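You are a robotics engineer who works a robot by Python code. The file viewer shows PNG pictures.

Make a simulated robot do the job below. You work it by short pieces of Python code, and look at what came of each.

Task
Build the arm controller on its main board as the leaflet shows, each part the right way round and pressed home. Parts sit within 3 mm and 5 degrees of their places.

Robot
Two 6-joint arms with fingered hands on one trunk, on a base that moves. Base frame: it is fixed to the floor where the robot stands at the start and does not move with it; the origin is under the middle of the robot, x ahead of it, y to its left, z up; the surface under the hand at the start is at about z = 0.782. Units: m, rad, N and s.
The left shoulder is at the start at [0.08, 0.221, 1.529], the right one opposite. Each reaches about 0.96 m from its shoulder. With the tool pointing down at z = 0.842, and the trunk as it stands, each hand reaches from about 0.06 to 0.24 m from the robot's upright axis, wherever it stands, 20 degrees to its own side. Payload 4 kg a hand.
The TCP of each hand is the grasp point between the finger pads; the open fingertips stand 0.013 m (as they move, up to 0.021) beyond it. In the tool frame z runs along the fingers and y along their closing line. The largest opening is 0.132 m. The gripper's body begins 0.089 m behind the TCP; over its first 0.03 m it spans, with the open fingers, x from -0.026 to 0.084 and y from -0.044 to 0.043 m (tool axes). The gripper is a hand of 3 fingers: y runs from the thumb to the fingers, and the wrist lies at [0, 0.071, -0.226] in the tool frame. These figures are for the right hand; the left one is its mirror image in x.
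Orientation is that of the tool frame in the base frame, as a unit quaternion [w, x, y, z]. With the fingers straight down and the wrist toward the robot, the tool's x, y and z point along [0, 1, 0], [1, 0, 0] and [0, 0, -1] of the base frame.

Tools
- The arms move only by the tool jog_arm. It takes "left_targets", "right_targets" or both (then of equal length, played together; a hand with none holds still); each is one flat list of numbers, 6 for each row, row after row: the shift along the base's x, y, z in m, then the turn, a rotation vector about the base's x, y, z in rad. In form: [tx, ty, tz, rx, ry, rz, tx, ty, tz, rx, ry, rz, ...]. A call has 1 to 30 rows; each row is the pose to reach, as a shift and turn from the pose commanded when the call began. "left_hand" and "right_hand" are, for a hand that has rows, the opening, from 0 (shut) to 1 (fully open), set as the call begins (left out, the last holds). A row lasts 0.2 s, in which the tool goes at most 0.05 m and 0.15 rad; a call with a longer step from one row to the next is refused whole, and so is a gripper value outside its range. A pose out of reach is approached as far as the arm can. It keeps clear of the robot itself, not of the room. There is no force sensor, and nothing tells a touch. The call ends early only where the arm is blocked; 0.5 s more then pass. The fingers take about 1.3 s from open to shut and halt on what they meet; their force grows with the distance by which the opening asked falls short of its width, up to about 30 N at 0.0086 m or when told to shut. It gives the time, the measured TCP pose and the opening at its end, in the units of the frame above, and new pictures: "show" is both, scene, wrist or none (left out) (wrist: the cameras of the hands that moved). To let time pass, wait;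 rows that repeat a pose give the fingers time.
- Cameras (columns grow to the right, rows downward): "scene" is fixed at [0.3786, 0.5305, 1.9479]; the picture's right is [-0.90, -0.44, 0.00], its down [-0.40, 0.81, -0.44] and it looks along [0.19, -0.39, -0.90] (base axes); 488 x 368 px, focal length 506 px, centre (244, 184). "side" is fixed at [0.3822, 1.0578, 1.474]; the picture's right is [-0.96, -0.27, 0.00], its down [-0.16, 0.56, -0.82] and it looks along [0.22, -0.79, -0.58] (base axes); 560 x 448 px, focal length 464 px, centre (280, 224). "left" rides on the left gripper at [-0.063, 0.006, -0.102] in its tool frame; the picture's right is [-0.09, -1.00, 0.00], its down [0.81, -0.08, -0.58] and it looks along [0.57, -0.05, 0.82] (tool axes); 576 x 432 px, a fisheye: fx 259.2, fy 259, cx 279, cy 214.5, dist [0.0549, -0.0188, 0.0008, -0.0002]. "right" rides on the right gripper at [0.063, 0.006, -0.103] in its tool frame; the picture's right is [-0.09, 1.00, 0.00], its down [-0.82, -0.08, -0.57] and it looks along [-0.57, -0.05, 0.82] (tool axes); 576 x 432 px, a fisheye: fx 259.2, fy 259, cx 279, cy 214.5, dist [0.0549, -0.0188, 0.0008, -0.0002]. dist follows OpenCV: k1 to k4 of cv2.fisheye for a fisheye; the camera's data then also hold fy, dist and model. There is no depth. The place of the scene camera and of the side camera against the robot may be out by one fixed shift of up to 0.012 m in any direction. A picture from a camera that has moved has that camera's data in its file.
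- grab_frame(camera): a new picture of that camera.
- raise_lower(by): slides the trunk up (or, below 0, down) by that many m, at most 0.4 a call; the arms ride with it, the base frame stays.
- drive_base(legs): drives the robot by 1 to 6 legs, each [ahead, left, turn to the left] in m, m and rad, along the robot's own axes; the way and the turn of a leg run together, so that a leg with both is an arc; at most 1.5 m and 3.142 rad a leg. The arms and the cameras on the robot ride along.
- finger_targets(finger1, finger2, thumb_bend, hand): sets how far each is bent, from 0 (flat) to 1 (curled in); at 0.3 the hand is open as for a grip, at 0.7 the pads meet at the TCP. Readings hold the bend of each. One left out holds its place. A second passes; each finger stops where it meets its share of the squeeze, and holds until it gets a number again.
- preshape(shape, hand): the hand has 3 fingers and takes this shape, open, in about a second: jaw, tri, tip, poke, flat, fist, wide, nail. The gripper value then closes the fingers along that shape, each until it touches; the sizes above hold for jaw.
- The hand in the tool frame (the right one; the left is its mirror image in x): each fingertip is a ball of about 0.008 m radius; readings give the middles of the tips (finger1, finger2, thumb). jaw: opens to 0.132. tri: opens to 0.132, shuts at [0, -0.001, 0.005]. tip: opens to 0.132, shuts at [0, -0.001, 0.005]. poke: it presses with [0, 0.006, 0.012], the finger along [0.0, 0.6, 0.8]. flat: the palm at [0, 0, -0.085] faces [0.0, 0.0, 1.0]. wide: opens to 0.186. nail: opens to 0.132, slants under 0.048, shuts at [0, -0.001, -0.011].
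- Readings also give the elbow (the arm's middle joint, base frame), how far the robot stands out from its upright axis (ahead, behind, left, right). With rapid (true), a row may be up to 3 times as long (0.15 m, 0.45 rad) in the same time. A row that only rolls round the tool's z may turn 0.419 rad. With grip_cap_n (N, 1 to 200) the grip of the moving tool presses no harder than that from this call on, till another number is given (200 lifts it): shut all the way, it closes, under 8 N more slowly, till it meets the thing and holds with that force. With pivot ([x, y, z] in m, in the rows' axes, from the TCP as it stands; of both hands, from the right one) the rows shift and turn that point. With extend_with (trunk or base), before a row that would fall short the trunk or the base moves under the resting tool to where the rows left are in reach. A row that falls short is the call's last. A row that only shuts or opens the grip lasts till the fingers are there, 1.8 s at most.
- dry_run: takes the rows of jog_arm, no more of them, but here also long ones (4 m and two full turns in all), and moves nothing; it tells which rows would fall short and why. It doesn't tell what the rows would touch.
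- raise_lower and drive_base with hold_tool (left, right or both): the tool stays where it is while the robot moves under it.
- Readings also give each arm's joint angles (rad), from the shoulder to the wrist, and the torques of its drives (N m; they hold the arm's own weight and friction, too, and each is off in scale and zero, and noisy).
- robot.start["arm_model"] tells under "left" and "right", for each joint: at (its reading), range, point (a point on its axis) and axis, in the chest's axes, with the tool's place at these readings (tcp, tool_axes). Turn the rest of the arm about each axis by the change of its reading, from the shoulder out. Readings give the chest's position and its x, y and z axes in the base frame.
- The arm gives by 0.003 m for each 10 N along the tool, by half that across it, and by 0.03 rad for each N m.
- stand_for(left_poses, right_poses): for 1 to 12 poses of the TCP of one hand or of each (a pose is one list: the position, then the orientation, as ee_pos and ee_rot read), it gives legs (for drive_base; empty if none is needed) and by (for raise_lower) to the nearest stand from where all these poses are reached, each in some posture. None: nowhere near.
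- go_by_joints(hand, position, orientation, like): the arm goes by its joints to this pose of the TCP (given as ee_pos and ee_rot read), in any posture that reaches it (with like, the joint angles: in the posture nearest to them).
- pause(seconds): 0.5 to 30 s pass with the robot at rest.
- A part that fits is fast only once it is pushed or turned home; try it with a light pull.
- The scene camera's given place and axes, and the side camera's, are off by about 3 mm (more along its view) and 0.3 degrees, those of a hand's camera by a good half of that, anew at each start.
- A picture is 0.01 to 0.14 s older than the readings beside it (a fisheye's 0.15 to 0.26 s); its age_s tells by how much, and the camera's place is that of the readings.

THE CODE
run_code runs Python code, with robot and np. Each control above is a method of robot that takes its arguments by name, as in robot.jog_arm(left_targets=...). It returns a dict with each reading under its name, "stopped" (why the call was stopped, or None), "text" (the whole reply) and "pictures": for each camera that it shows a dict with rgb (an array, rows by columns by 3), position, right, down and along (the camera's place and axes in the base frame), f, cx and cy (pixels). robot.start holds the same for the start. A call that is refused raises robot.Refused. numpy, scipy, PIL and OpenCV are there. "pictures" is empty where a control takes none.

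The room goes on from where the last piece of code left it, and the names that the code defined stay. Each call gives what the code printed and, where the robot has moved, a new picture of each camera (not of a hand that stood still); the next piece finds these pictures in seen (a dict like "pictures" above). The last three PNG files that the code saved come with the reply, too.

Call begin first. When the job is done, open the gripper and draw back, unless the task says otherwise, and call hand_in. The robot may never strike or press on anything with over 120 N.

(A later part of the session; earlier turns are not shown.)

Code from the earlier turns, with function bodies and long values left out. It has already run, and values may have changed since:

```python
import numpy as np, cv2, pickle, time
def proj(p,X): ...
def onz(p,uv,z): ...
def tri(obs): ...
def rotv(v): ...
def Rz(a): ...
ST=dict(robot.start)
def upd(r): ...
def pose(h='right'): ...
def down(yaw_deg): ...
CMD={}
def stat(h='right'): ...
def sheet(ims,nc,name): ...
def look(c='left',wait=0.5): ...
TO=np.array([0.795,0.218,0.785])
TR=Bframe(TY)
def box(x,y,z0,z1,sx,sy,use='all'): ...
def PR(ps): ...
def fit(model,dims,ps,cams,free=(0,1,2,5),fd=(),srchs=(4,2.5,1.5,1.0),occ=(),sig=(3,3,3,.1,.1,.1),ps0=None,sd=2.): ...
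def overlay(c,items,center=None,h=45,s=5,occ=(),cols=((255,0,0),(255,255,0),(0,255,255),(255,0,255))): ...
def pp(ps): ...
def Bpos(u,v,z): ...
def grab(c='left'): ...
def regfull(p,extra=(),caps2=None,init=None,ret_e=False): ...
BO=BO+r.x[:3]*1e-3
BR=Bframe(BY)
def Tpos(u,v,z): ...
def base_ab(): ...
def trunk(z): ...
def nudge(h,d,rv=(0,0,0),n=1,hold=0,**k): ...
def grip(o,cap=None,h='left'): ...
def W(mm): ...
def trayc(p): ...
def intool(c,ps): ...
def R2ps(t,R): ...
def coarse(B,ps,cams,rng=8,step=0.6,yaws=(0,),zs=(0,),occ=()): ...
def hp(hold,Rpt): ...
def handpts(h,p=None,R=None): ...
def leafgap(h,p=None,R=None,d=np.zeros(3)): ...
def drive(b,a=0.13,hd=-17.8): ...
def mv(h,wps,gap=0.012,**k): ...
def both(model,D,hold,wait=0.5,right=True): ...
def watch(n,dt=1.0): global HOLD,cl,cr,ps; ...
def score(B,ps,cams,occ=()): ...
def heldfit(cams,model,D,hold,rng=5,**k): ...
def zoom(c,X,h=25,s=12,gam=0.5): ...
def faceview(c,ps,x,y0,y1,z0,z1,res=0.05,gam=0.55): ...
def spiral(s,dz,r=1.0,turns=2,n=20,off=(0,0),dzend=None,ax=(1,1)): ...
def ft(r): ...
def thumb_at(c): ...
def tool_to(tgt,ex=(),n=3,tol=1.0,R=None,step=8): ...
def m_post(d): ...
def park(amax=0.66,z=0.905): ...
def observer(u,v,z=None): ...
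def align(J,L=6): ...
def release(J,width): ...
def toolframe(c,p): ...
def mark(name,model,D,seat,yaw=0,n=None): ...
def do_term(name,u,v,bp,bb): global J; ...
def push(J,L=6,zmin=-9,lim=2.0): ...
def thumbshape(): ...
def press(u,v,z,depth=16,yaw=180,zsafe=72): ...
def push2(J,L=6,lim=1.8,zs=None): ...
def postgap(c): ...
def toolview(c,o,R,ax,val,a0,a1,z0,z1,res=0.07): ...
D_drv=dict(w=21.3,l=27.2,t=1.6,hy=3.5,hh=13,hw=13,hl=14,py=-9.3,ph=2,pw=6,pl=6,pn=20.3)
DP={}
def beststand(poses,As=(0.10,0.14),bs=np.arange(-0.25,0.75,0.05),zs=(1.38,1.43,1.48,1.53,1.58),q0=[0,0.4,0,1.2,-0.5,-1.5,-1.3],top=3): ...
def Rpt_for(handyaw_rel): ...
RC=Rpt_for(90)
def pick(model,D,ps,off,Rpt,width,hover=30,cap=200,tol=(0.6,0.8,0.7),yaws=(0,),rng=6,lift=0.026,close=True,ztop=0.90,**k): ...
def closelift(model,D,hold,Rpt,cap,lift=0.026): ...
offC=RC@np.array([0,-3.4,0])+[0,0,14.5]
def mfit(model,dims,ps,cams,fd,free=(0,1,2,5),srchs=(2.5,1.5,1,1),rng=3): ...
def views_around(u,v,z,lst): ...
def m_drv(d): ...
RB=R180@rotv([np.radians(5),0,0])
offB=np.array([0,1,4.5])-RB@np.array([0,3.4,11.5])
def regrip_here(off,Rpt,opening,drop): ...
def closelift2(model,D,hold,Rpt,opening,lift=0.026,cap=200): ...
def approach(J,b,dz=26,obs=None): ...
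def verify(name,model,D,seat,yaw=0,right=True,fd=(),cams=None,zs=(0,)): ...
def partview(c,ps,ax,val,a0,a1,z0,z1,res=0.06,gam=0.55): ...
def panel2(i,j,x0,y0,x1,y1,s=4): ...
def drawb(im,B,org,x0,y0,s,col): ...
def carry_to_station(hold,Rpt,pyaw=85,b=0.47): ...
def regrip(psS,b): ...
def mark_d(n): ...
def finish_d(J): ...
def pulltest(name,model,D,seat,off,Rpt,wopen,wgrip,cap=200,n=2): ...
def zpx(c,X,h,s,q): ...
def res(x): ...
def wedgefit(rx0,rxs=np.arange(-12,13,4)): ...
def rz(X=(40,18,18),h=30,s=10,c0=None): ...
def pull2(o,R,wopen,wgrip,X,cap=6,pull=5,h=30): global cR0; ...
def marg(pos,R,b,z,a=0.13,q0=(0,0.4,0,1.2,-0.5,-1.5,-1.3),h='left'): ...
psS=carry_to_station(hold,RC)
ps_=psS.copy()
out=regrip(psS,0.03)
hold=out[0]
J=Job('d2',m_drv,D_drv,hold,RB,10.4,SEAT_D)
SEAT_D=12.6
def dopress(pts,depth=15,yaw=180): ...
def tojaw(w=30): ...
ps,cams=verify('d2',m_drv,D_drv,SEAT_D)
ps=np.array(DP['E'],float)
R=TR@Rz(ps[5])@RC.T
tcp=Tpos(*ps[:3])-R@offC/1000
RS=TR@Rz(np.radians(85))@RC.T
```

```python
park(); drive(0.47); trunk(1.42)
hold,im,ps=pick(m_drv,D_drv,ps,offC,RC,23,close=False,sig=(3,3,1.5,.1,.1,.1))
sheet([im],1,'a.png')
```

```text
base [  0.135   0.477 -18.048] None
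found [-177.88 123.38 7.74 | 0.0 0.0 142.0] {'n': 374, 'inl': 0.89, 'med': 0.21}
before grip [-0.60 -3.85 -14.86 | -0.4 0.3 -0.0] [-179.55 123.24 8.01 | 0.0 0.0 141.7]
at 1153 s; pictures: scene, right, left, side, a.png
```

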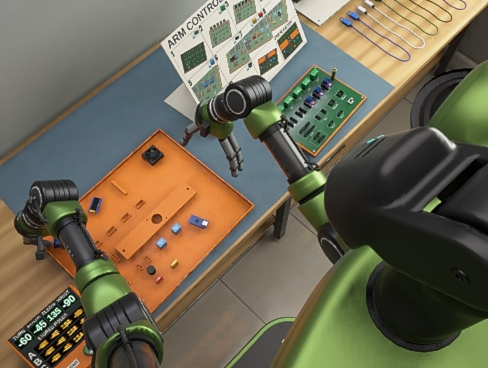

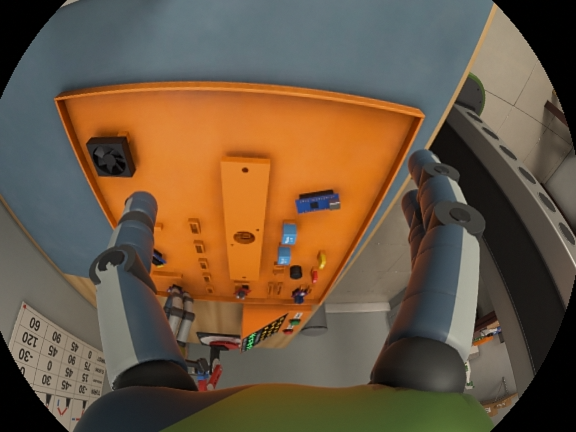

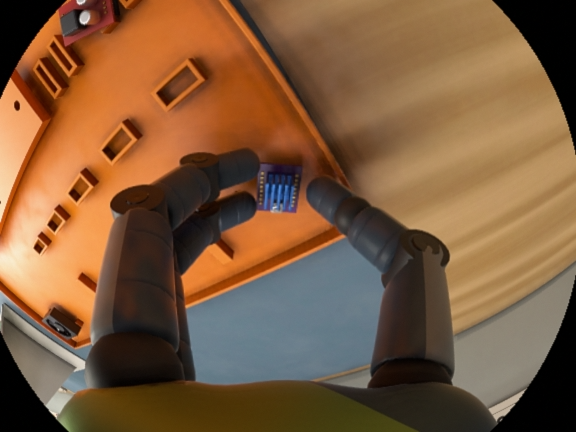

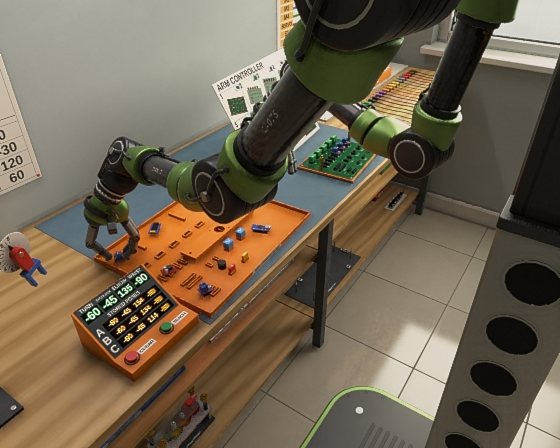

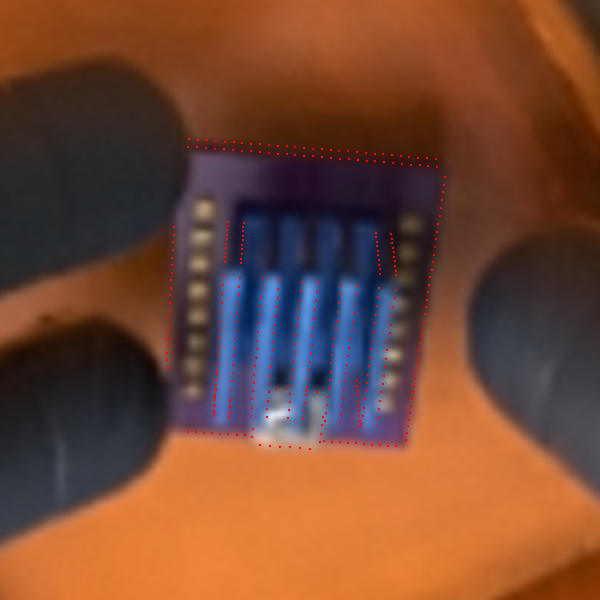

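```python
out=closelift2(m_drv,D_drv,hold,RC,6.5); hold=out[0]; sheet([out[1]],1,'a.png')
assert out[2][2]>25 and ST['left_grip_width']>0.007
psS=carry_to_station(hold,RC)
```

```text
0.0117 [[-0.0108, 0.0134, 0.0053], [0.012, 0.0131, 0.0057], [0.0002, -0.0103, 0.0026]]
held [-180.20 123.73 33.84 | -0.7 -1.5 142.1] [0.57 -4.07 -14.87 | -1.1 -1.3 0.5] {'n': 83, 'inl': 0.57, 'med': 0.32, 'sc': 0.6} 0.01 [[-0.012, 0.0043, 0.0013], [0.012, 0.0131, 0.0057], [0.0003, -0.01, 0.0027]]
[38.03 -125.80 22.07 | -7.0 -1.3 84.1] {'n': 137, 'inl': 0.49, 'med': 0.37, 'sc': 0.46} 0.0073
set down [40.07 -123.31 7.80 | 0.0 0.0 95.7] {'n': 369, 'inl': 0.9, 'med': 0.16}
at 1171 s; pictures: scene, left, side, a.png
```

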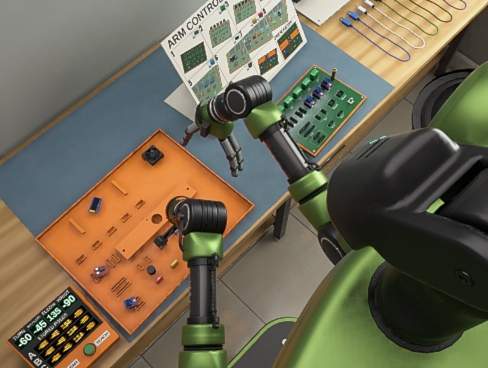

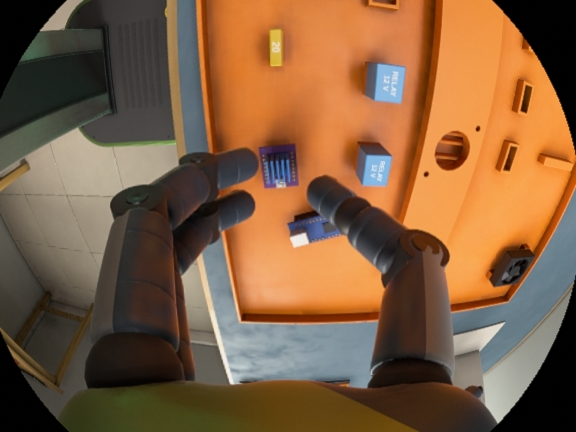

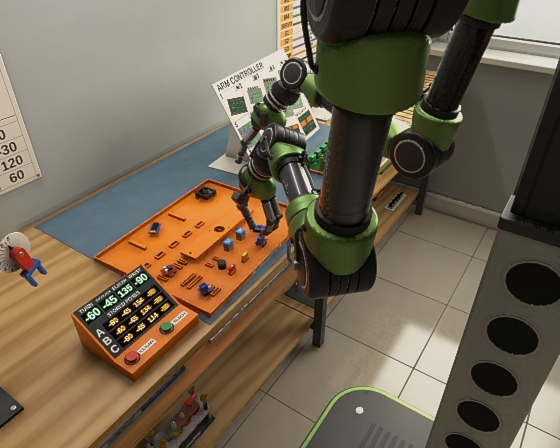

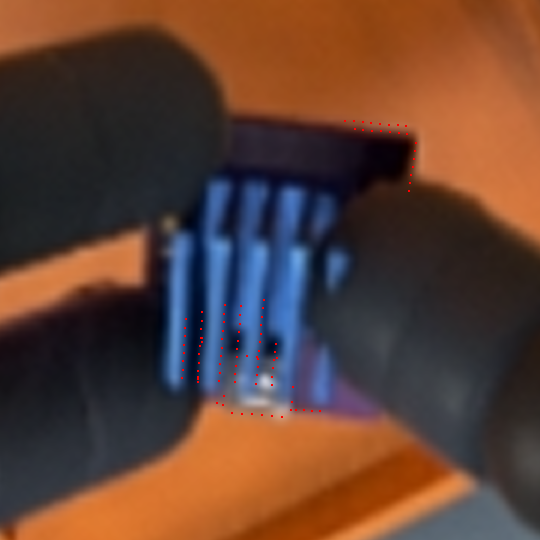

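```python
park(); trunk(1.49)
out=regrip(psS,0.05); hold=out[0]
J=Job('d1',m_drv,D_drv,hold,RB,10.4,SEAT_D); approach(J,0.05,dz=24,obs=(-40,62)); stat('left'); J.show()
```

```text
base [  0.128   0.042 -17.59 ] None
found [39.74 -124.65 7.47 | 0.0 0.0 96.1] {'n': 340, 'inl': 0.84, 'med': 0.18}
before grip [-1.06 -4.84 -15.85 | -0.4 0.2 0.1] [40.01 -124.29 6.82 | 0.0 0.0 96.1]
0.0069 [[-0.0123, 0.0108, 0.006], [0.0109, 0.0035, 0.0023], [-0.0002, -0.0079, 0.0022]]
held [42.67 -123.01 34.47 | 0.7 -1.5 92.3] [-0.15 -8.20 -15.84 | 0.2 -1.5 -3.8] {'n': 103, 'inl': 0.48, 'med': 0.16, 'sc': 0.37} 0.0079 [[-0.0121, 0.0132, 0.0062], [0.0118, 0.011, 0.0042], [-0.0004, -0.0131, 0.0036]]
  d1 tip err [1.94 1.57] dz 21.52 ang [0.5 5.  0.5] | cmd err [1.94 1.57] dz 21.6| inl 0.39 hold [2.92 -5.32 -18.74 | 0.8 3.3 -3.4]
Traceback (most recent call last):
  File "code119", line 4, in <module>
    J=Job('d1',m_drv,D_drv,hold,RB,10.4,SEAT_D); approach(J,0.05,dz=24,obs=(-40,62)); stat('left'); J.show()
                                                 ~~~~~~~~^^^^^^^^^^^^^^^^^^^^^^^^^^^
  File "code79", line 8, in approach
    J.est=None; J.n=0; J.see(rng=3)
                       ~~~~~^^^^^^^
AssertionError: bad fit
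at 1204 s; pictures: scene, right, left, side
```

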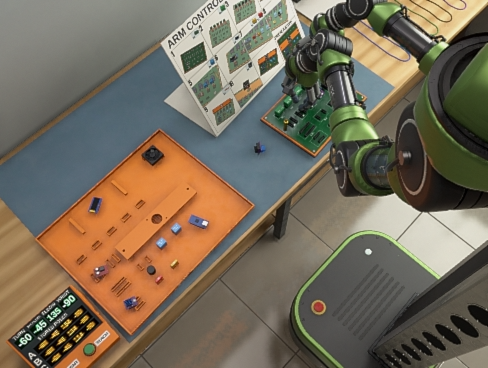

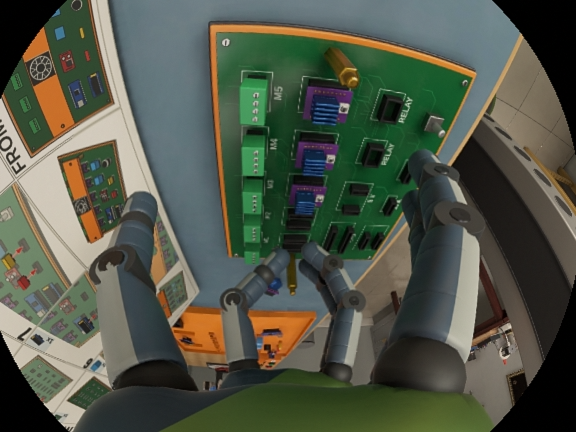

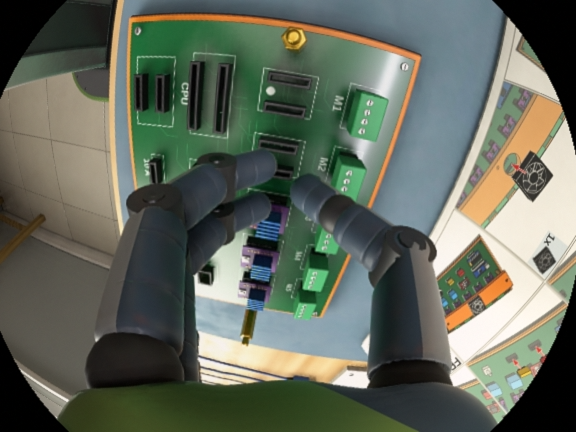

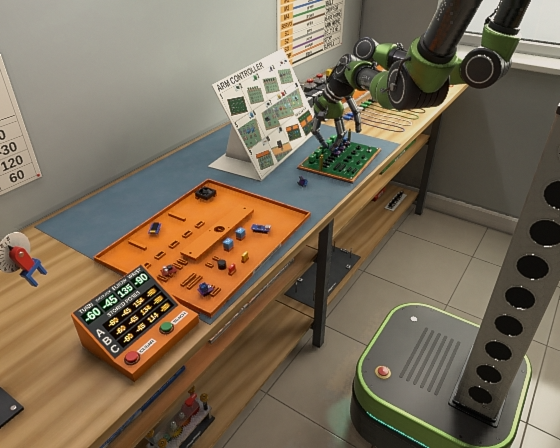

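```python
X=onz(seen['scene'],[260,149],0.795)[0]; Xt=TR.T@(X-TO)*1000; print(X,Xt,BR.T@(X-BO)*1000)
p,R=pose('left'); mv('left',[(p*[1,1,0]+[0,0,0.90],R)],hand=W(60))
cs=[]
for yaw,dz in((-150,75),(-100,75)):
    R=down(yaw); mv('left',[(np.r_[X[:2],0.79+dz/1000]+R@[-0.03,0,0],R)]); cs.append(trayc(look()))
sheet([zoom(c,Xt,45,7,0.7) for c in cs],2,'a.png')
```

```text
[ 0.6345 -0.0817  0.795 ] [331.6702 -74.5955  10.    ] [-207.7677   27.1917    2.6024]
at 1210 s; pictures: scene, left, side, a.png
```

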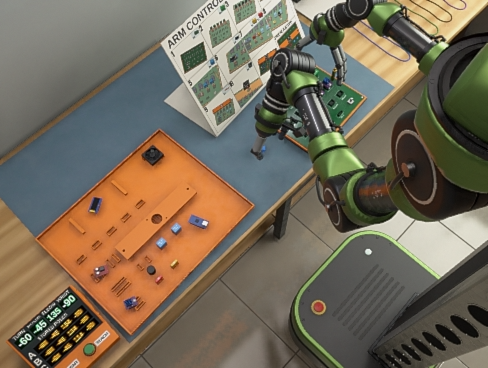

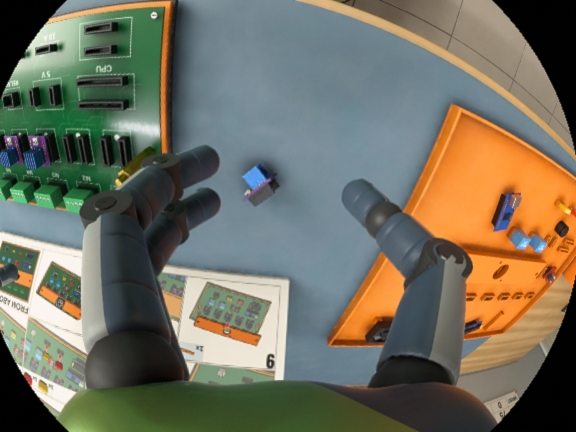

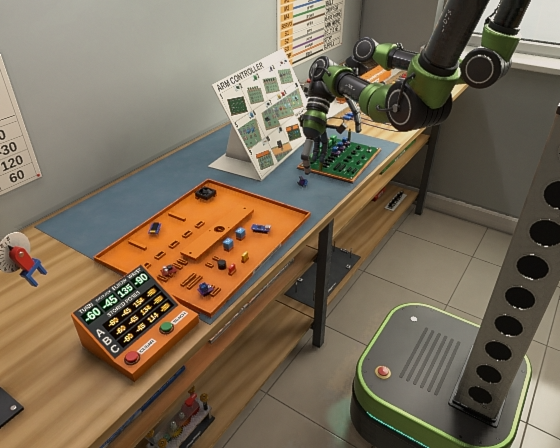

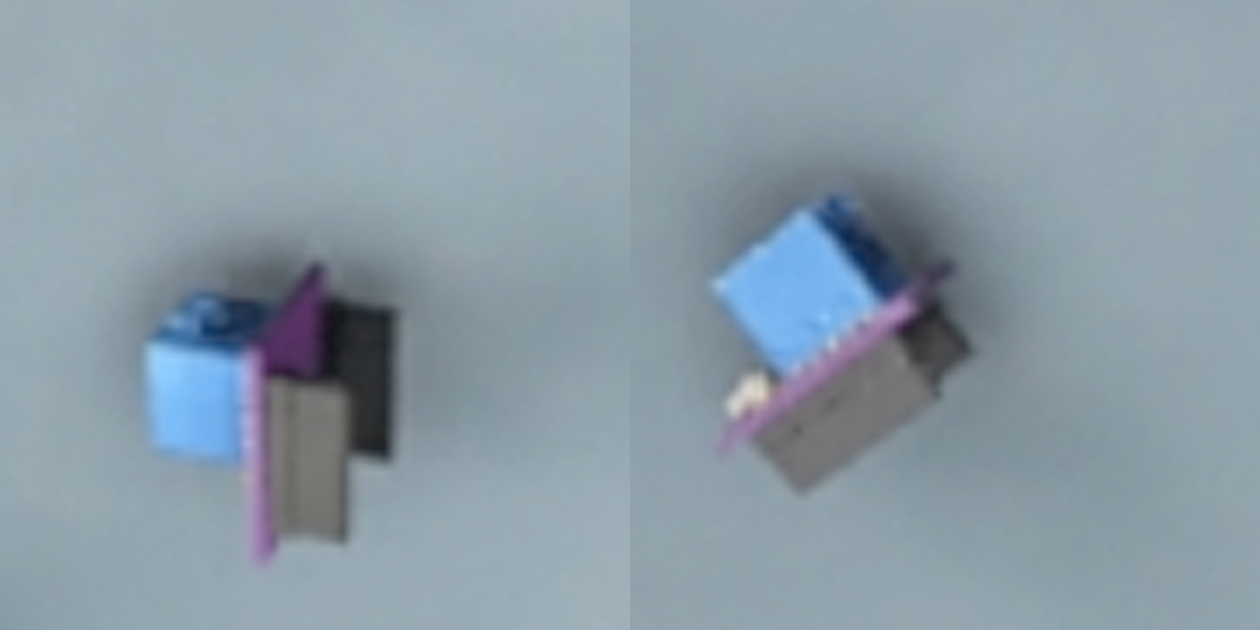

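```python
def m_drv2(d):
    return [box(0,0,-1.6,0,22.1,28),box(0,3.3,0,13.6,13.1,14),box(0,-10.2,0,2.5,6.1,6.1,'top'),box(-8.65,0,-10.4,-1.6,2.6,20.3,'notop'),box(8.65,0,-10.4,-1.6,2.6,20.3,'notop')]
Bm=m_drv2({})
X0=tri([(cs[0],proj(cs[0],Xt)+np.array([250-315,390-315])/7),(cs[1],proj(cs[1],Xt)+np.array([835-630-315,345-315])/7)]); print(X0)
res_=[]
for sg in(1,-1):
    for yaw in range(0,360,10):
        p=np.array([X0[0][0],X0[0][1],7.5,0,sg*np.radians(108),np.radians(yaw)])
        p=coarse(Bm,p,cs,8,1.0); res_.append((score(Bm,p,cs),p))
res_.sort(key=lambda x:-x[0]); out=[]
for s,p in res_[:5]:
    p2,_,inf=fit(m_drv2,{},p,cs,free=(0,1,2,3,4,5),sig=(3,3,3,.2,.2,.2)); out.append((score(Bm,p2,cs),p2)); print(round(s,2),pp(p),pp(p2),inf,round(out[-1][0],2))
psF=max(out,key=lambda x:x[0])[1]
sheet([overlay(c,[(Bm,psF)],h=35,s=8) for c in cs],2,'a.png')
```

```text
(array([342.4327, -71.9941,  13.2162]), [[0.6, 1.6], [0.7, -1.6]])
0.47 [343.43 -66.99 7.50 | 0.0 -108.0 140.0] [343.34 -66.44 7.51 | -2.9 -108.8 142.1] {'n': 615, 'inl': 0.59, 'med': 0.35} 0.53
0.33 [342.43 -66.99 7.50 | 0.0 108.0 320.0] [342.91 -67.24 7.63 | -2.8 108.1 318.8] {'n': 543, 'inl': 0.53, 'med': 0.31} 0.47
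0.29 [343.43 -65.99 7.50 | 0.0 -108.0 130.0] [343.33 -66.46 7.50 | -2.5 -108.7 141.8] {'n': 614, 'inl': 0.61, 'med': 0.36} 0.53
0.28 [343.43 -65.99 7.50 | 0.0 108.0 330.0] [342.92 -67.24 7.66 | -2.7 108.2 319.0] {'n': 547, 'inl': 0.53, 'med': 0.33} 0.47
0.28 [342.43 -67.99 7.50 | 0.0 108.0 310.0] [342.93 -67.20 7.55 | -3.1 108.2 318.3] {'n': 535, 'inl': 0.53, 'med': 0.31} 0.46
at 1210 s; pictures: a.png
```

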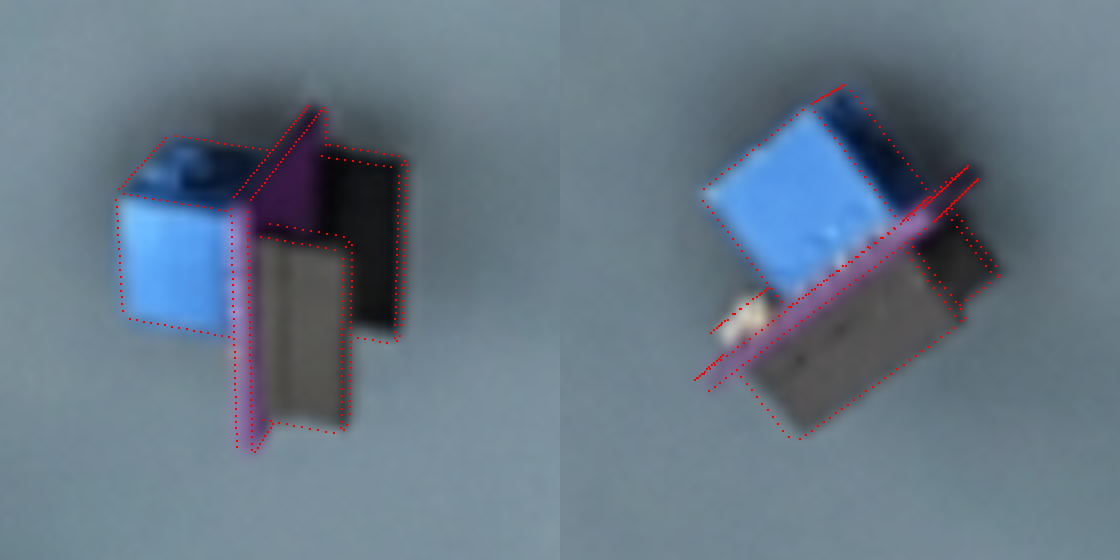

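```python
zax=PR(psF)[:,2]; dpush=-np.r_[zax[:2],0]/np.linalg.norm(zax[:2]); yp=PR(psF)[:,1]
hy=np.degrees(np.arctan2(*(TR@-dpush)[[1,0]])); print(hy,dpush)
Rr=down(hy)@rotv([np.radians(5),0,0]); print('tool y',Rr[:,1])
assert Rr[2,1]<0
grip(1.0); upd(robot.finger_targets(thumb_bend=0.55,hand='left')); upd(robot.pause(seconds=0.5)); print(ST['left_fingertips'])
def fmid(): t=np.array(ST['left_fingertips'])*1000; return (t[0]+t[1])/2
def piv(ps): return ps[:3]+PR(ps)@[-11.05,3.3,-0.8]
P0=piv(psF); print(P0)
def fpose(s,h): X=P0+dpush*s+[0,0,h]; return Tpos(*X)-Rr@fmid()/1000
mv('left',[(fpose(-36,75),Rr),(fpose(-36,25),Rr)],step=0.015)
c=trayc(look()); p=coarse(Bm,psF,[c],4,0.5); p2,_,inf=fit(m_drv2,{},p,[c],free=(0,1,2,5),sig=(3,3,1,.2,.2,.1)); print(pp(p2),inf)
sheet([overlay(c,[(Bm,p2)],h=55,s=6)],1,'a.png')
```

```text
-145.03025303534577 [-0.7713  0.6365 -0.    ]
tool y [-0.8163 -0.571  -0.0872]
[[-0.0113, 0.0735, 0.0052], [0.0114, 0.0741, 0.0041], [0.0001, -0.0322, 0.0037]]
[338.0507 -66.0412  -2.7737]
[344.40 -64.99 3.85 | -2.5 -108.7 142.9] {'n': 282, 'inl': 0.66, 'med': 0.21}
at 1217 s; pictures: scene, left, side, a.png
```

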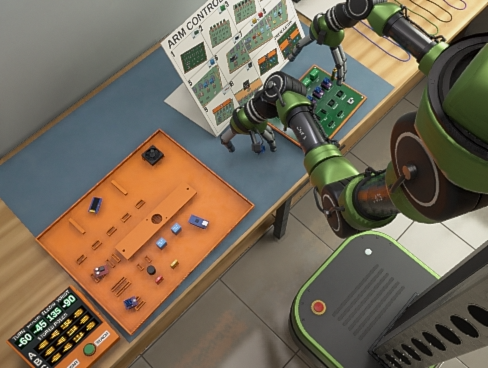

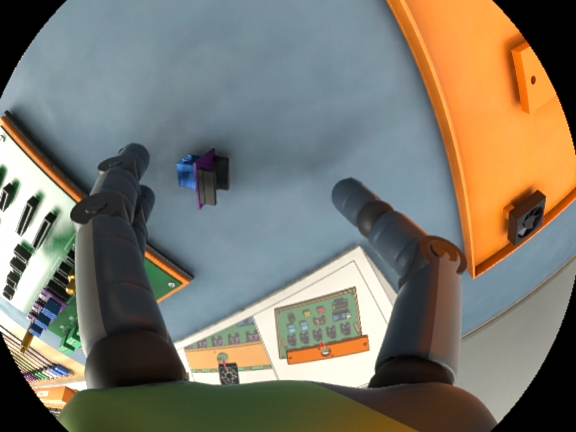

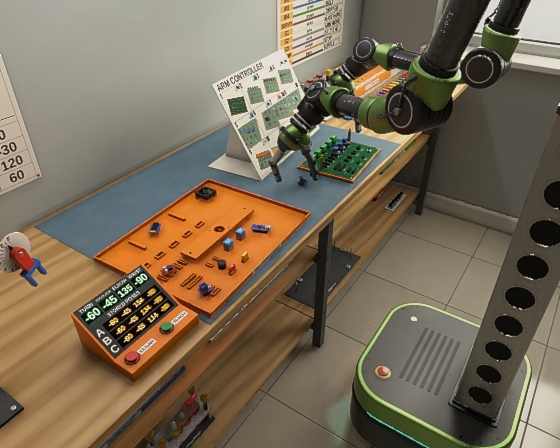

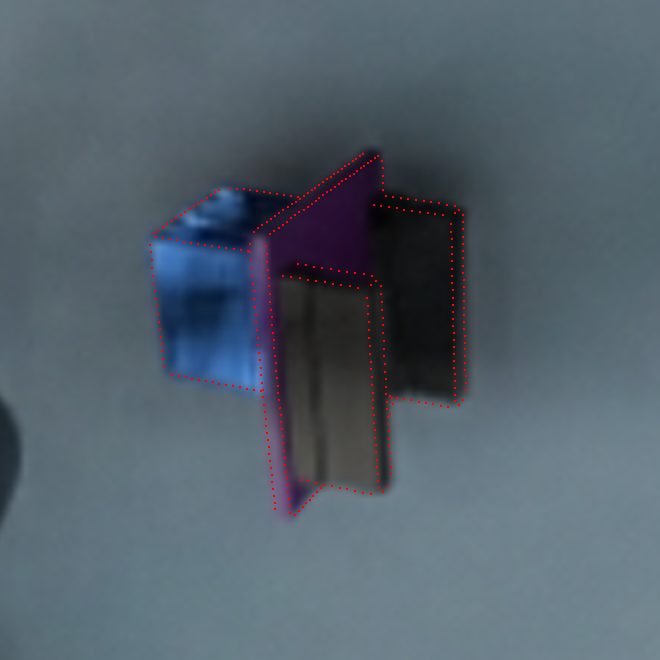

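```python
p3,_,inf=fit(m_drv2,{},np.r_[psF[:5],p2[5]],[c],free=(0,1,5),sig=(3,3,1,.2,.2,.1)); print(pp(p3),inf)
p4,_,inf=fit(m_drv2,{},psF,cs+[c],free=(0,1,2,3,4,5),sig=(3,3,3,.2,.2,.2)); print(pp(p4),inf)
P0=piv(p3); P0[2]=-3; print(P0)
mv('left',[(fpose(-33,11),Rr)],step=0.005)
def fnow():
    p,R=pose('left'); X=TR.T@(p+R@fmid()/1000-TO)*1000-P0; return np.array([X@dpush,X@np.cross([0,0,1],dpush),X[2]]).round(1)
print(fnow())
def fpath(pts,sub=2):
    a=np.array(pts[0],float); rows=[]
    for p,q in zip(pts[:-1],pts[1:]):
        for i in range(1,sub+1):
            x=np.array(p)+(np.array(q)-np.array(p))*i/sub-a; rows+=[float(v) for v in np.r_[TR@(dpush*x[0]+[0,0,x[1]])/1000,0,0,0]]
    r=upd(robot.jog_arm(left_targets=rows)); CMD.clear(); print(r['stopped'],fnow())
fpath([(-33,11),(-25,10.5),(-22.5,11.5),(-20,14.5),(-16.5,18.4),(-11.5,23.5)],3)
c=trayc(look()); sheet([zoom(c,p3[:3],60,6,0.7)],1,'a.png')
```

```text
[342.89 -65.77 7.50 | -2.5 -108.7 142.4] {'n': 272, 'inl': 0.54, 'med': 0.31}
[343.43 -65.69 6.07 | -0.3 -108.2 140.8] {'n': 893, 'inl': 0.57, 'med': 0.35}
[337.6087 -65.4126  -3.    ]
[-32.4  -0.4  11.9]
None [-12.3   0.8  23.7]
at 1222 s; pictures: scene, left, side, a.png
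```

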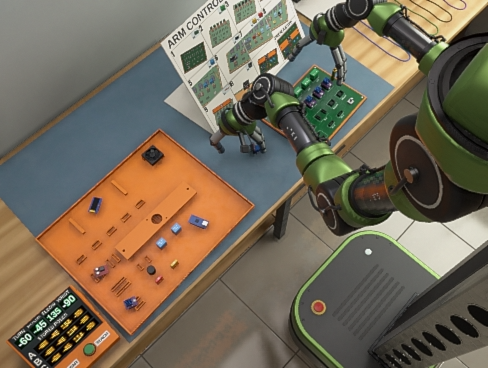

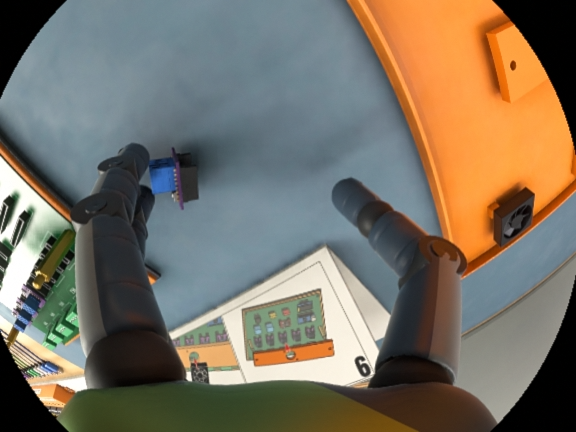

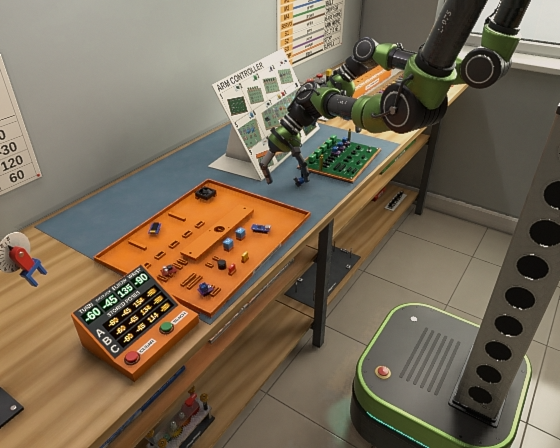

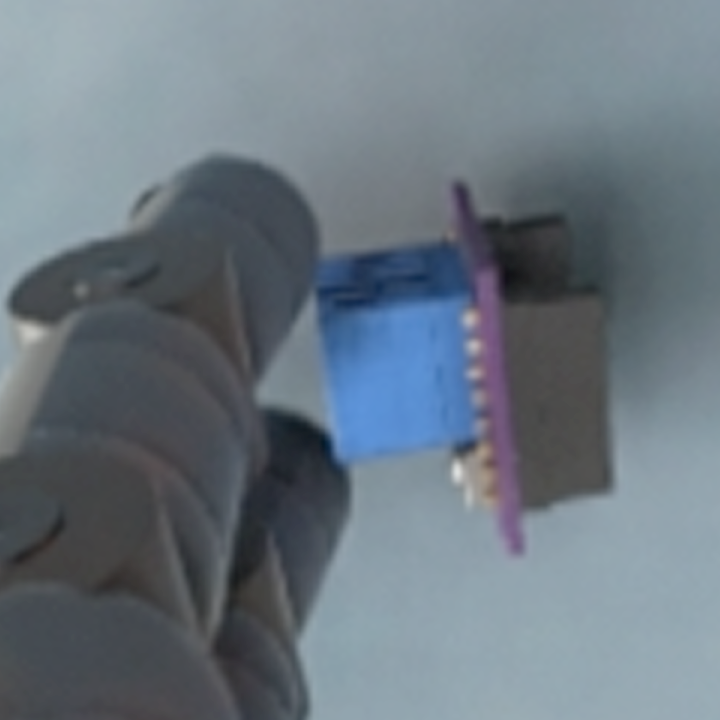

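```python
def fit_t(c,ts):
    out=[]
    for t in ts:
        p=np.array([0,0,0,0,-np.radians(90-t),p3[5]]); pv=P0+dpush*9.7; p[:3]=pv-PR(p)@[-9.95,3.3,-10.4]
        p=coarse(Bm,p,[c],7,0.6); q,_,inf=fit(m_drv2,{},p,[c],free=(0,1,2,4,5),sig=(3,3,1,.2,.1,.1)); out.append((score(Bm,q,[c]),q))
    s,q=max(out,key=lambda x:x[0]); X=q[:3]+PR(q)@[-9.95,3.3,-10.4]-P0
    p,R=pose('left'); fm=PR(q).T@(TR.T@(p+R@fmid()/1000-TO)*1000-q[:3])
    print('score %.2f'%s,pp(q),'t %.1f'%(90+np.degrees(q[4])),'pivot s %.1f h %.1f'%(X@dpush,X[2]),'finger in part',fm.round(1)); return q
q=fit_t(c,(0,10,20,30))
```

```text
score 0.58 [334.66 -58.15 7.87 | 0.0 -68.7 139.9] t 21.3 pivot s 13.0 h -2.2 finger in part [ 5.2  4.4 22.5]
at 1222 s; pictures: none, as the robot has not moved
```

```python
fpath([(0,0),(4.8,3.2),(10.6,6.2),(17,8.2),(23,9),(27,9)],4)
upd(robot.pause(seconds=1))
c=trayc(look()); sheet([zoom(c,P0+dpush*20+[0,0,10],60,6,0.7)],1,'a.png')
```

```text
None [15.3  0.2 33.7]
at 1227 s; pictures: scene, left, side, a.png
```

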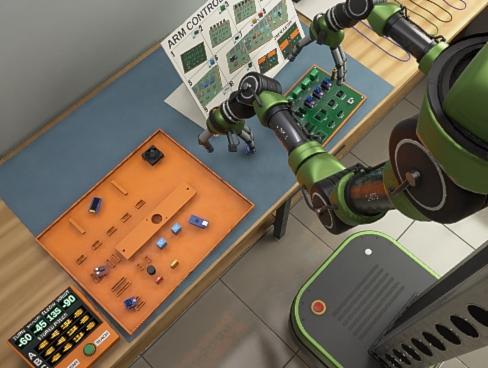

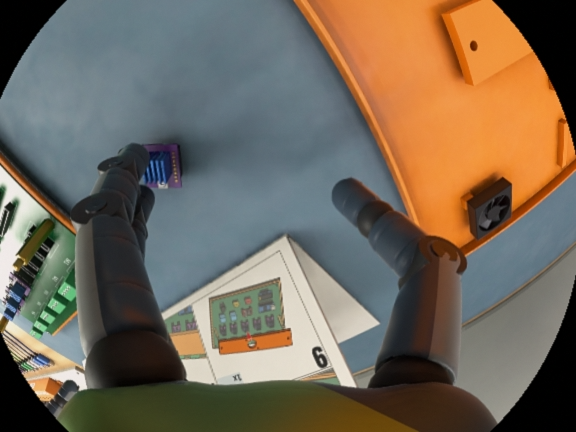

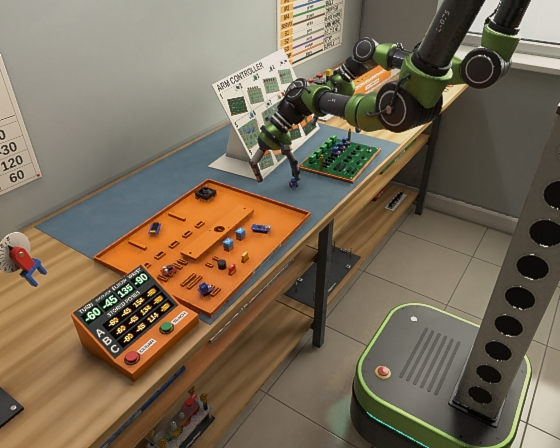

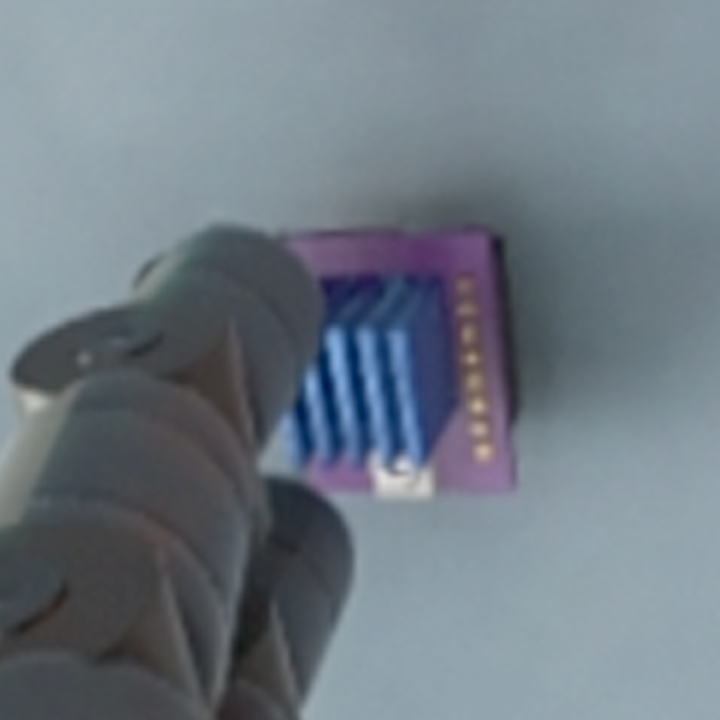

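```python
nudge('left',np.r_[(TR@-dpush)[:2]*0.004,0.035],n=5)
upd(robot.preshape(shape='jaw',hand='left')); upd(robot.pause(seconds=0.5)); grip(W(50))
g=np.r_[(P0+dpush*23)[:2],7.4,0,0,np.radians(140)]
cs=[]
for yaw in(-165,-85):
    R=down(yaw); mv('left',[(Tpos(g[0],g[1],62)+R@[-0.028,0,0],R)]); cs.append(trayc(look()))
B=m_drv(D_drv); p=coarse(B,g,cs,9,0.6,yaws=(-6,-3,0,3,6)); psU,_,inf=fit(m_drv,D_drv,p,cs,sig=(3,3,3,.1,.1,.1)); print(pp(psU),inf)
for c in cs: print(pp(fit(m_drv,D_drv,psU,[c],sig=(3,3,3,.1,.1,.1),srchs=(1.5,1,1))[0]))
R=TR@Rz(psU[5])@RB.T; tcp=Tpos(*psU[:3])-R@offB/1000
for b in(-0.25,-0.18,-0.1,-0.03,0.04):
    print(b,[(z,marg(tcp,R,b,z)[0],marg(tcp+[0,0,.05],R,b,z)[0]) for z in(1.5,1.54,1.58)])
sheet([overlay(c,[(B,psU)],h=35,s=8) for c in cs],2,'a.png')
```

```text
[323.10 -49.77 7.45 | 0.0 0.0 140.6] {'n': 637, 'inl': 0.6, 'med': 0.27}
[324.22 -49.61 3.51 | 0.0 0.0 139.6]
[322.32 -46.77 3.00 | 0.0 0.0 141.0]
-0.25 [(1.5, 0.33, 0.17), (1.54, 0.51, 0.29), (1.58, -1, 0.46)]
-0.18 [(1.5, 0.25, 0.09), (1.54, 0.41, 0.21), (1.58, -1, 0.36)]
-0.1 [(1.5, 0.18, 0.02), (1.54, 0.35, 0.15), (1.58, -1, 0.3)]
-0.03 [(1.5, 0.16, -1), (1.54, 0.34, 0.12), (1.58, -1, 0.28)]
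0.04 [(1.5, 0.17, -1), (1.54, 0.39, 0.13), (1.58, -1, 0.32)]
at 1238 s; pictures: scene, left, side, a.png
```

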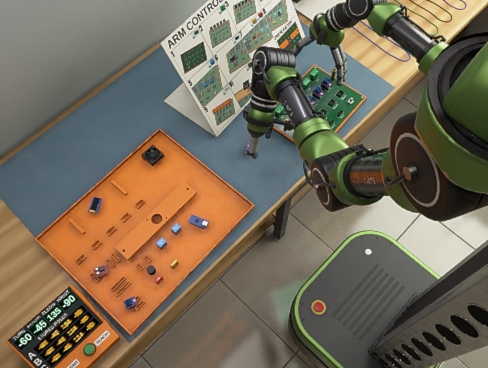

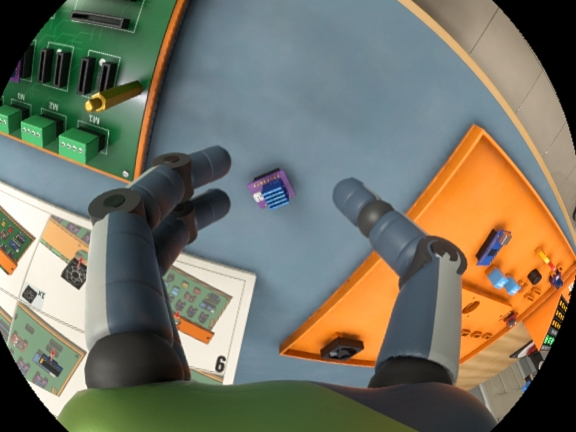

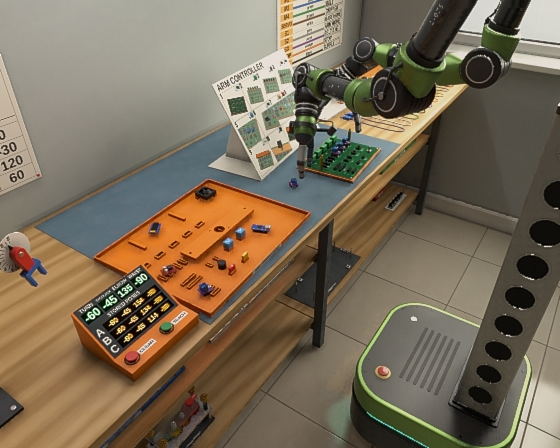

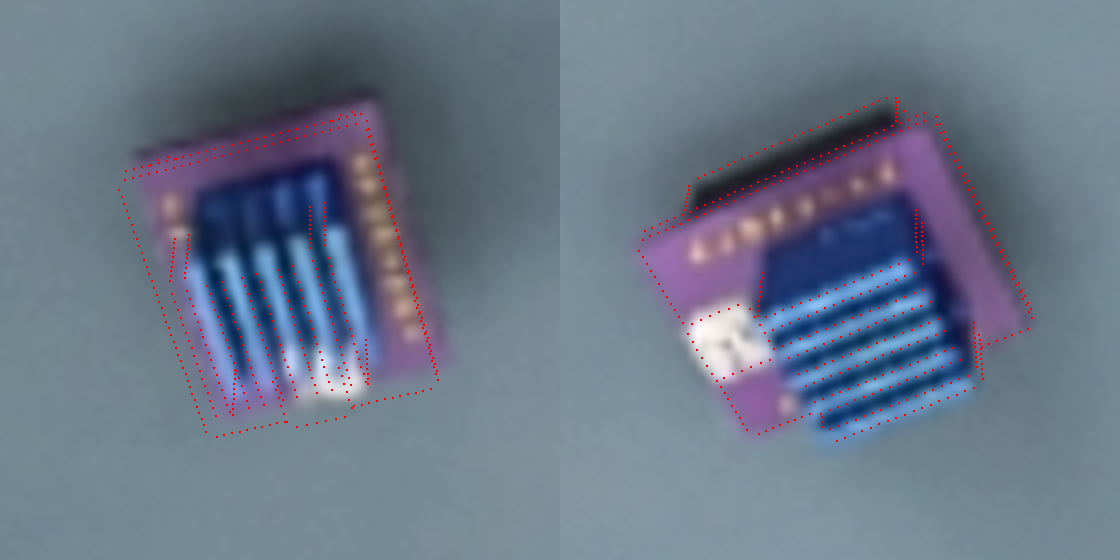

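```python
def t2b(ps): return R2ps(BR.T@(Tpos(*ps[:3])-BO)*1000,BR.T@TR@PR(ps))
g=t2b(psU); print(pp(g))
cb=[regfull(cs[1]['raw'])]
for yaw,d in((-115,(0,0)),(-75,(0.03,-0.0))):
    R=down(yaw); mv('left',[(Tpos(psU[0]+d[0]*1000,psU[1],50)+R@[-0.01,0,0],R)]); cb.append(regfull(look()))
cb.append(regfull(grab('right')))
B=m_drv(D_drv); ms=[]
for c in cb:
    p=coarse(B,g,[c],6,0.5); q,_,inf=fit(m_drv,D_drv,p,[c],sig=(5,5,5,.1,.1,.1)); ms.append(q); print(c['info'],c['position'].round(0),pp(q),inf)
ok=[0,1,2]
X,e=tri([(cb[i],proj(cb[i],ms[i][:3])) for i in ok]); print(X,e)
X,e=tri([(cb[i],proj(cb[i],ms[i][:3])) for i in range(4)]); print(X,e)
sheet([overlay(c,[(B,q)],h=30,s=6) for c,q in zip(cb,ms)],4,'a.png')
```

```text
[-215.53 52.28 0.05 | 0.0 0.0 138.7]
np 5 nl 206 ne 274 med 0.11 [-184.  -30.  157.] [-217.14 55.82 -4.26 | 0.0 0.0 139.0] {'n': 383, 'inl': 0.76, 'med': 0.19}
np 4 nl 338 ne 398 med 0.12 [-224.  -17.  145.] [-216.70 55.00 -2.90 | 0.0 0.0 139.0] {'n': 367, 'inl': 0.82, 'med': 0.24}
np 4 nl 160 ne 143 med 0.10 [-145.   -8.  144.] [-217.76 55.28 -3.87 | 0.0 0.0 138.8] {'n': 321, 'inl': 0.79, 'med': 0.21}
np 11 nl 639 ne 530 med 0.15 [146.  56. 161.] [-290.46 51.93 -36.54 | 0.0 0.0 149.3] {'n': 346, 'inl': 0.54, 'med': 0.38}
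[-216.7104   54.4495   -1.7908] [[0.1, -0.0], [-0.1, -0.0], [-0.1, 0.1]]
[-216.6113   54.0352   -2.1821] [[0.2, -0.8], [-0.3, -0.9], [0.1, -0.8], [-1.0, 0.5]]
at 1243 s; pictures: scene, left, side, a.png
```

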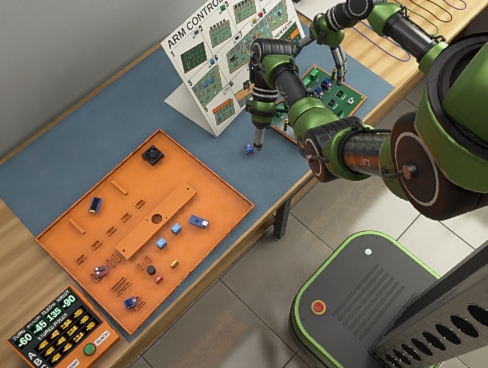

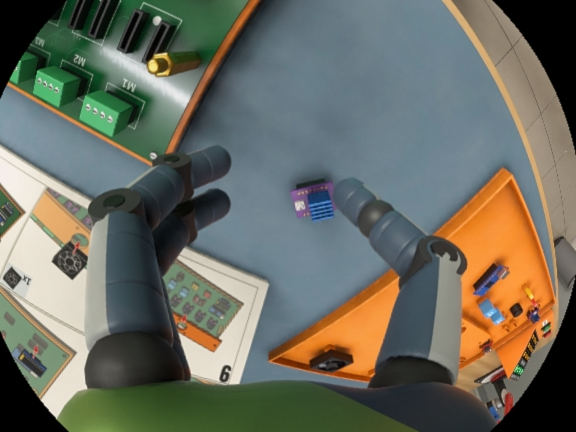

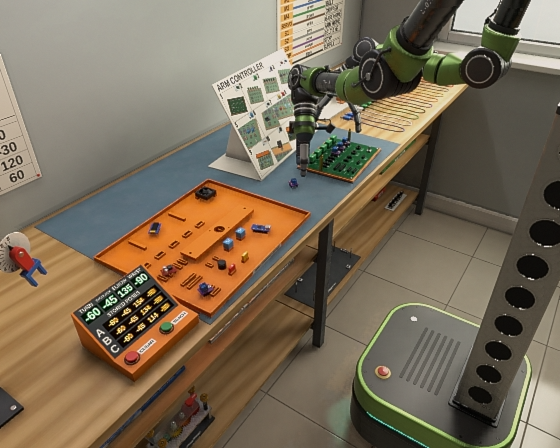

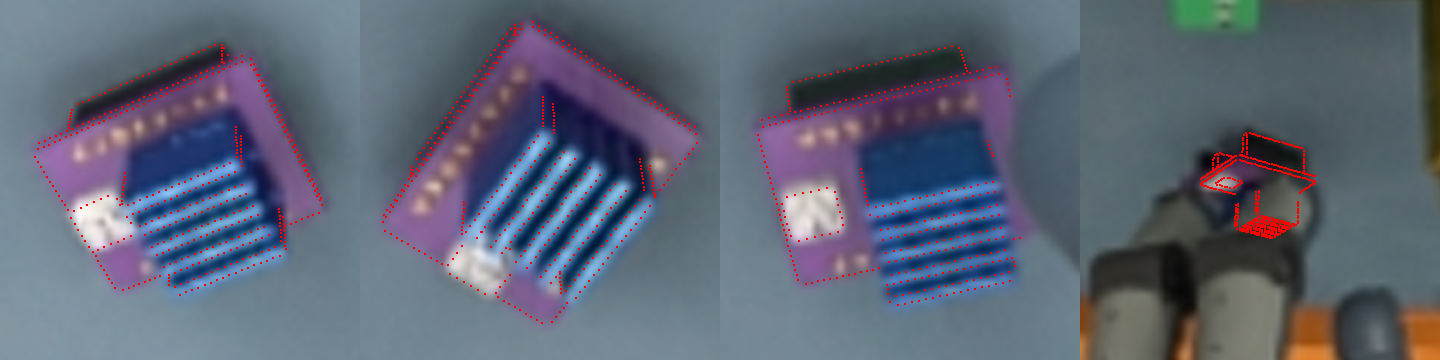

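```python
psM=np.array([-216.7,54.45,-1.8,0,0,np.radians(138.9)])
def unbias(c,ps,k=0.987):
    q=np.array(ps,float); q[:3]=c['position']+(q[:3]-c['position'])*k; return q
mv('left',[(pose('left')[0]+[0,0,0.01],down(-75))]); trunk(1.53)
R=Rz(psM[5])@RB.T; offG=np.array([-0.4,3.6,15.5]); o=psM[:3]-R@offG
mv('left',[(Bpos(*(o+[0,0,32])),BR@R)],hand=W(25)); stat('left')
def holdnow(ps,model=m_drv,D=D_drv,Rpt=RB):
    c=regfull(look()); p=coarse(model(D),ps,[c],3,0.5); q,_,inf=fit(model,D,p,[c],sig=(3,3,3,.1,.1,.1),srchs=(2,1.3,1)); q=unbias(c,q)
    print(c['info'],'mono',pp(q),inf['inl'],'hold(reg)',hp(intool(c,ps),Rpt),'hold(mono)',hp(intool(c,q),Rpt)); return c,q
c,q=holdnow(psM)
tool_to(o+[0,0,16],n=3,R=R,tol=0.5); c,q=holdnow(psM)
tool_to(o,n=3,R=R,tol=0.4,step=4); c,q=holdnow(psM)
sheet([overlay(c,[(m_drv(D_drv),psM)],h=45,s=7)],1,'a.png')
```

```text
left [ 0.6606 -0.0752  0.8376] yaw -55.0 z [ 0.0526 -0.0672 -0.9964] w 0.0251 q [-0.335  0.428  0.     0.859 -0.192 -1.868 -0.316] chest [0.1404, 0.0001, 1.5289] t 1246.1
np 1 nl 15 ne 3 med 0.07 mono [-217.60 53.18 0.67 | 0.0 0.0 139.0] 0.81 hold(reg) [-2.12 -5.97 -50.23 | -0.1 0.3 0.0] hold(mono) [-2.27 -4.42 -47.76 | -0.1 0.3 0.1]
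np 1 nl 15 ne 5 med 0.08 mono [-216.97 54.06 -0.54 | 0.0 0.0 138.9] 0.84 hold(reg) [-0.31 -4.43 -31.64 | 0.3 -0.2 0.2] hold(mono) [-0.37 -3.96 -30.38 | 0.3 -0.2 0.2]
np 1 nl 13 ne 4 med 0.11 mono [-217.28 53.87 -0.71 | 0.0 0.0 138.8] 0.85 hold(reg) [-0.36 -4.62 -14.65 | -0.3 -0.1 0.2] hold(mono) [-0.31 -3.80 -13.57 | -0.3 -0.1 0.1]
at 1254 s; pictures: scene, left, side, a.png
```

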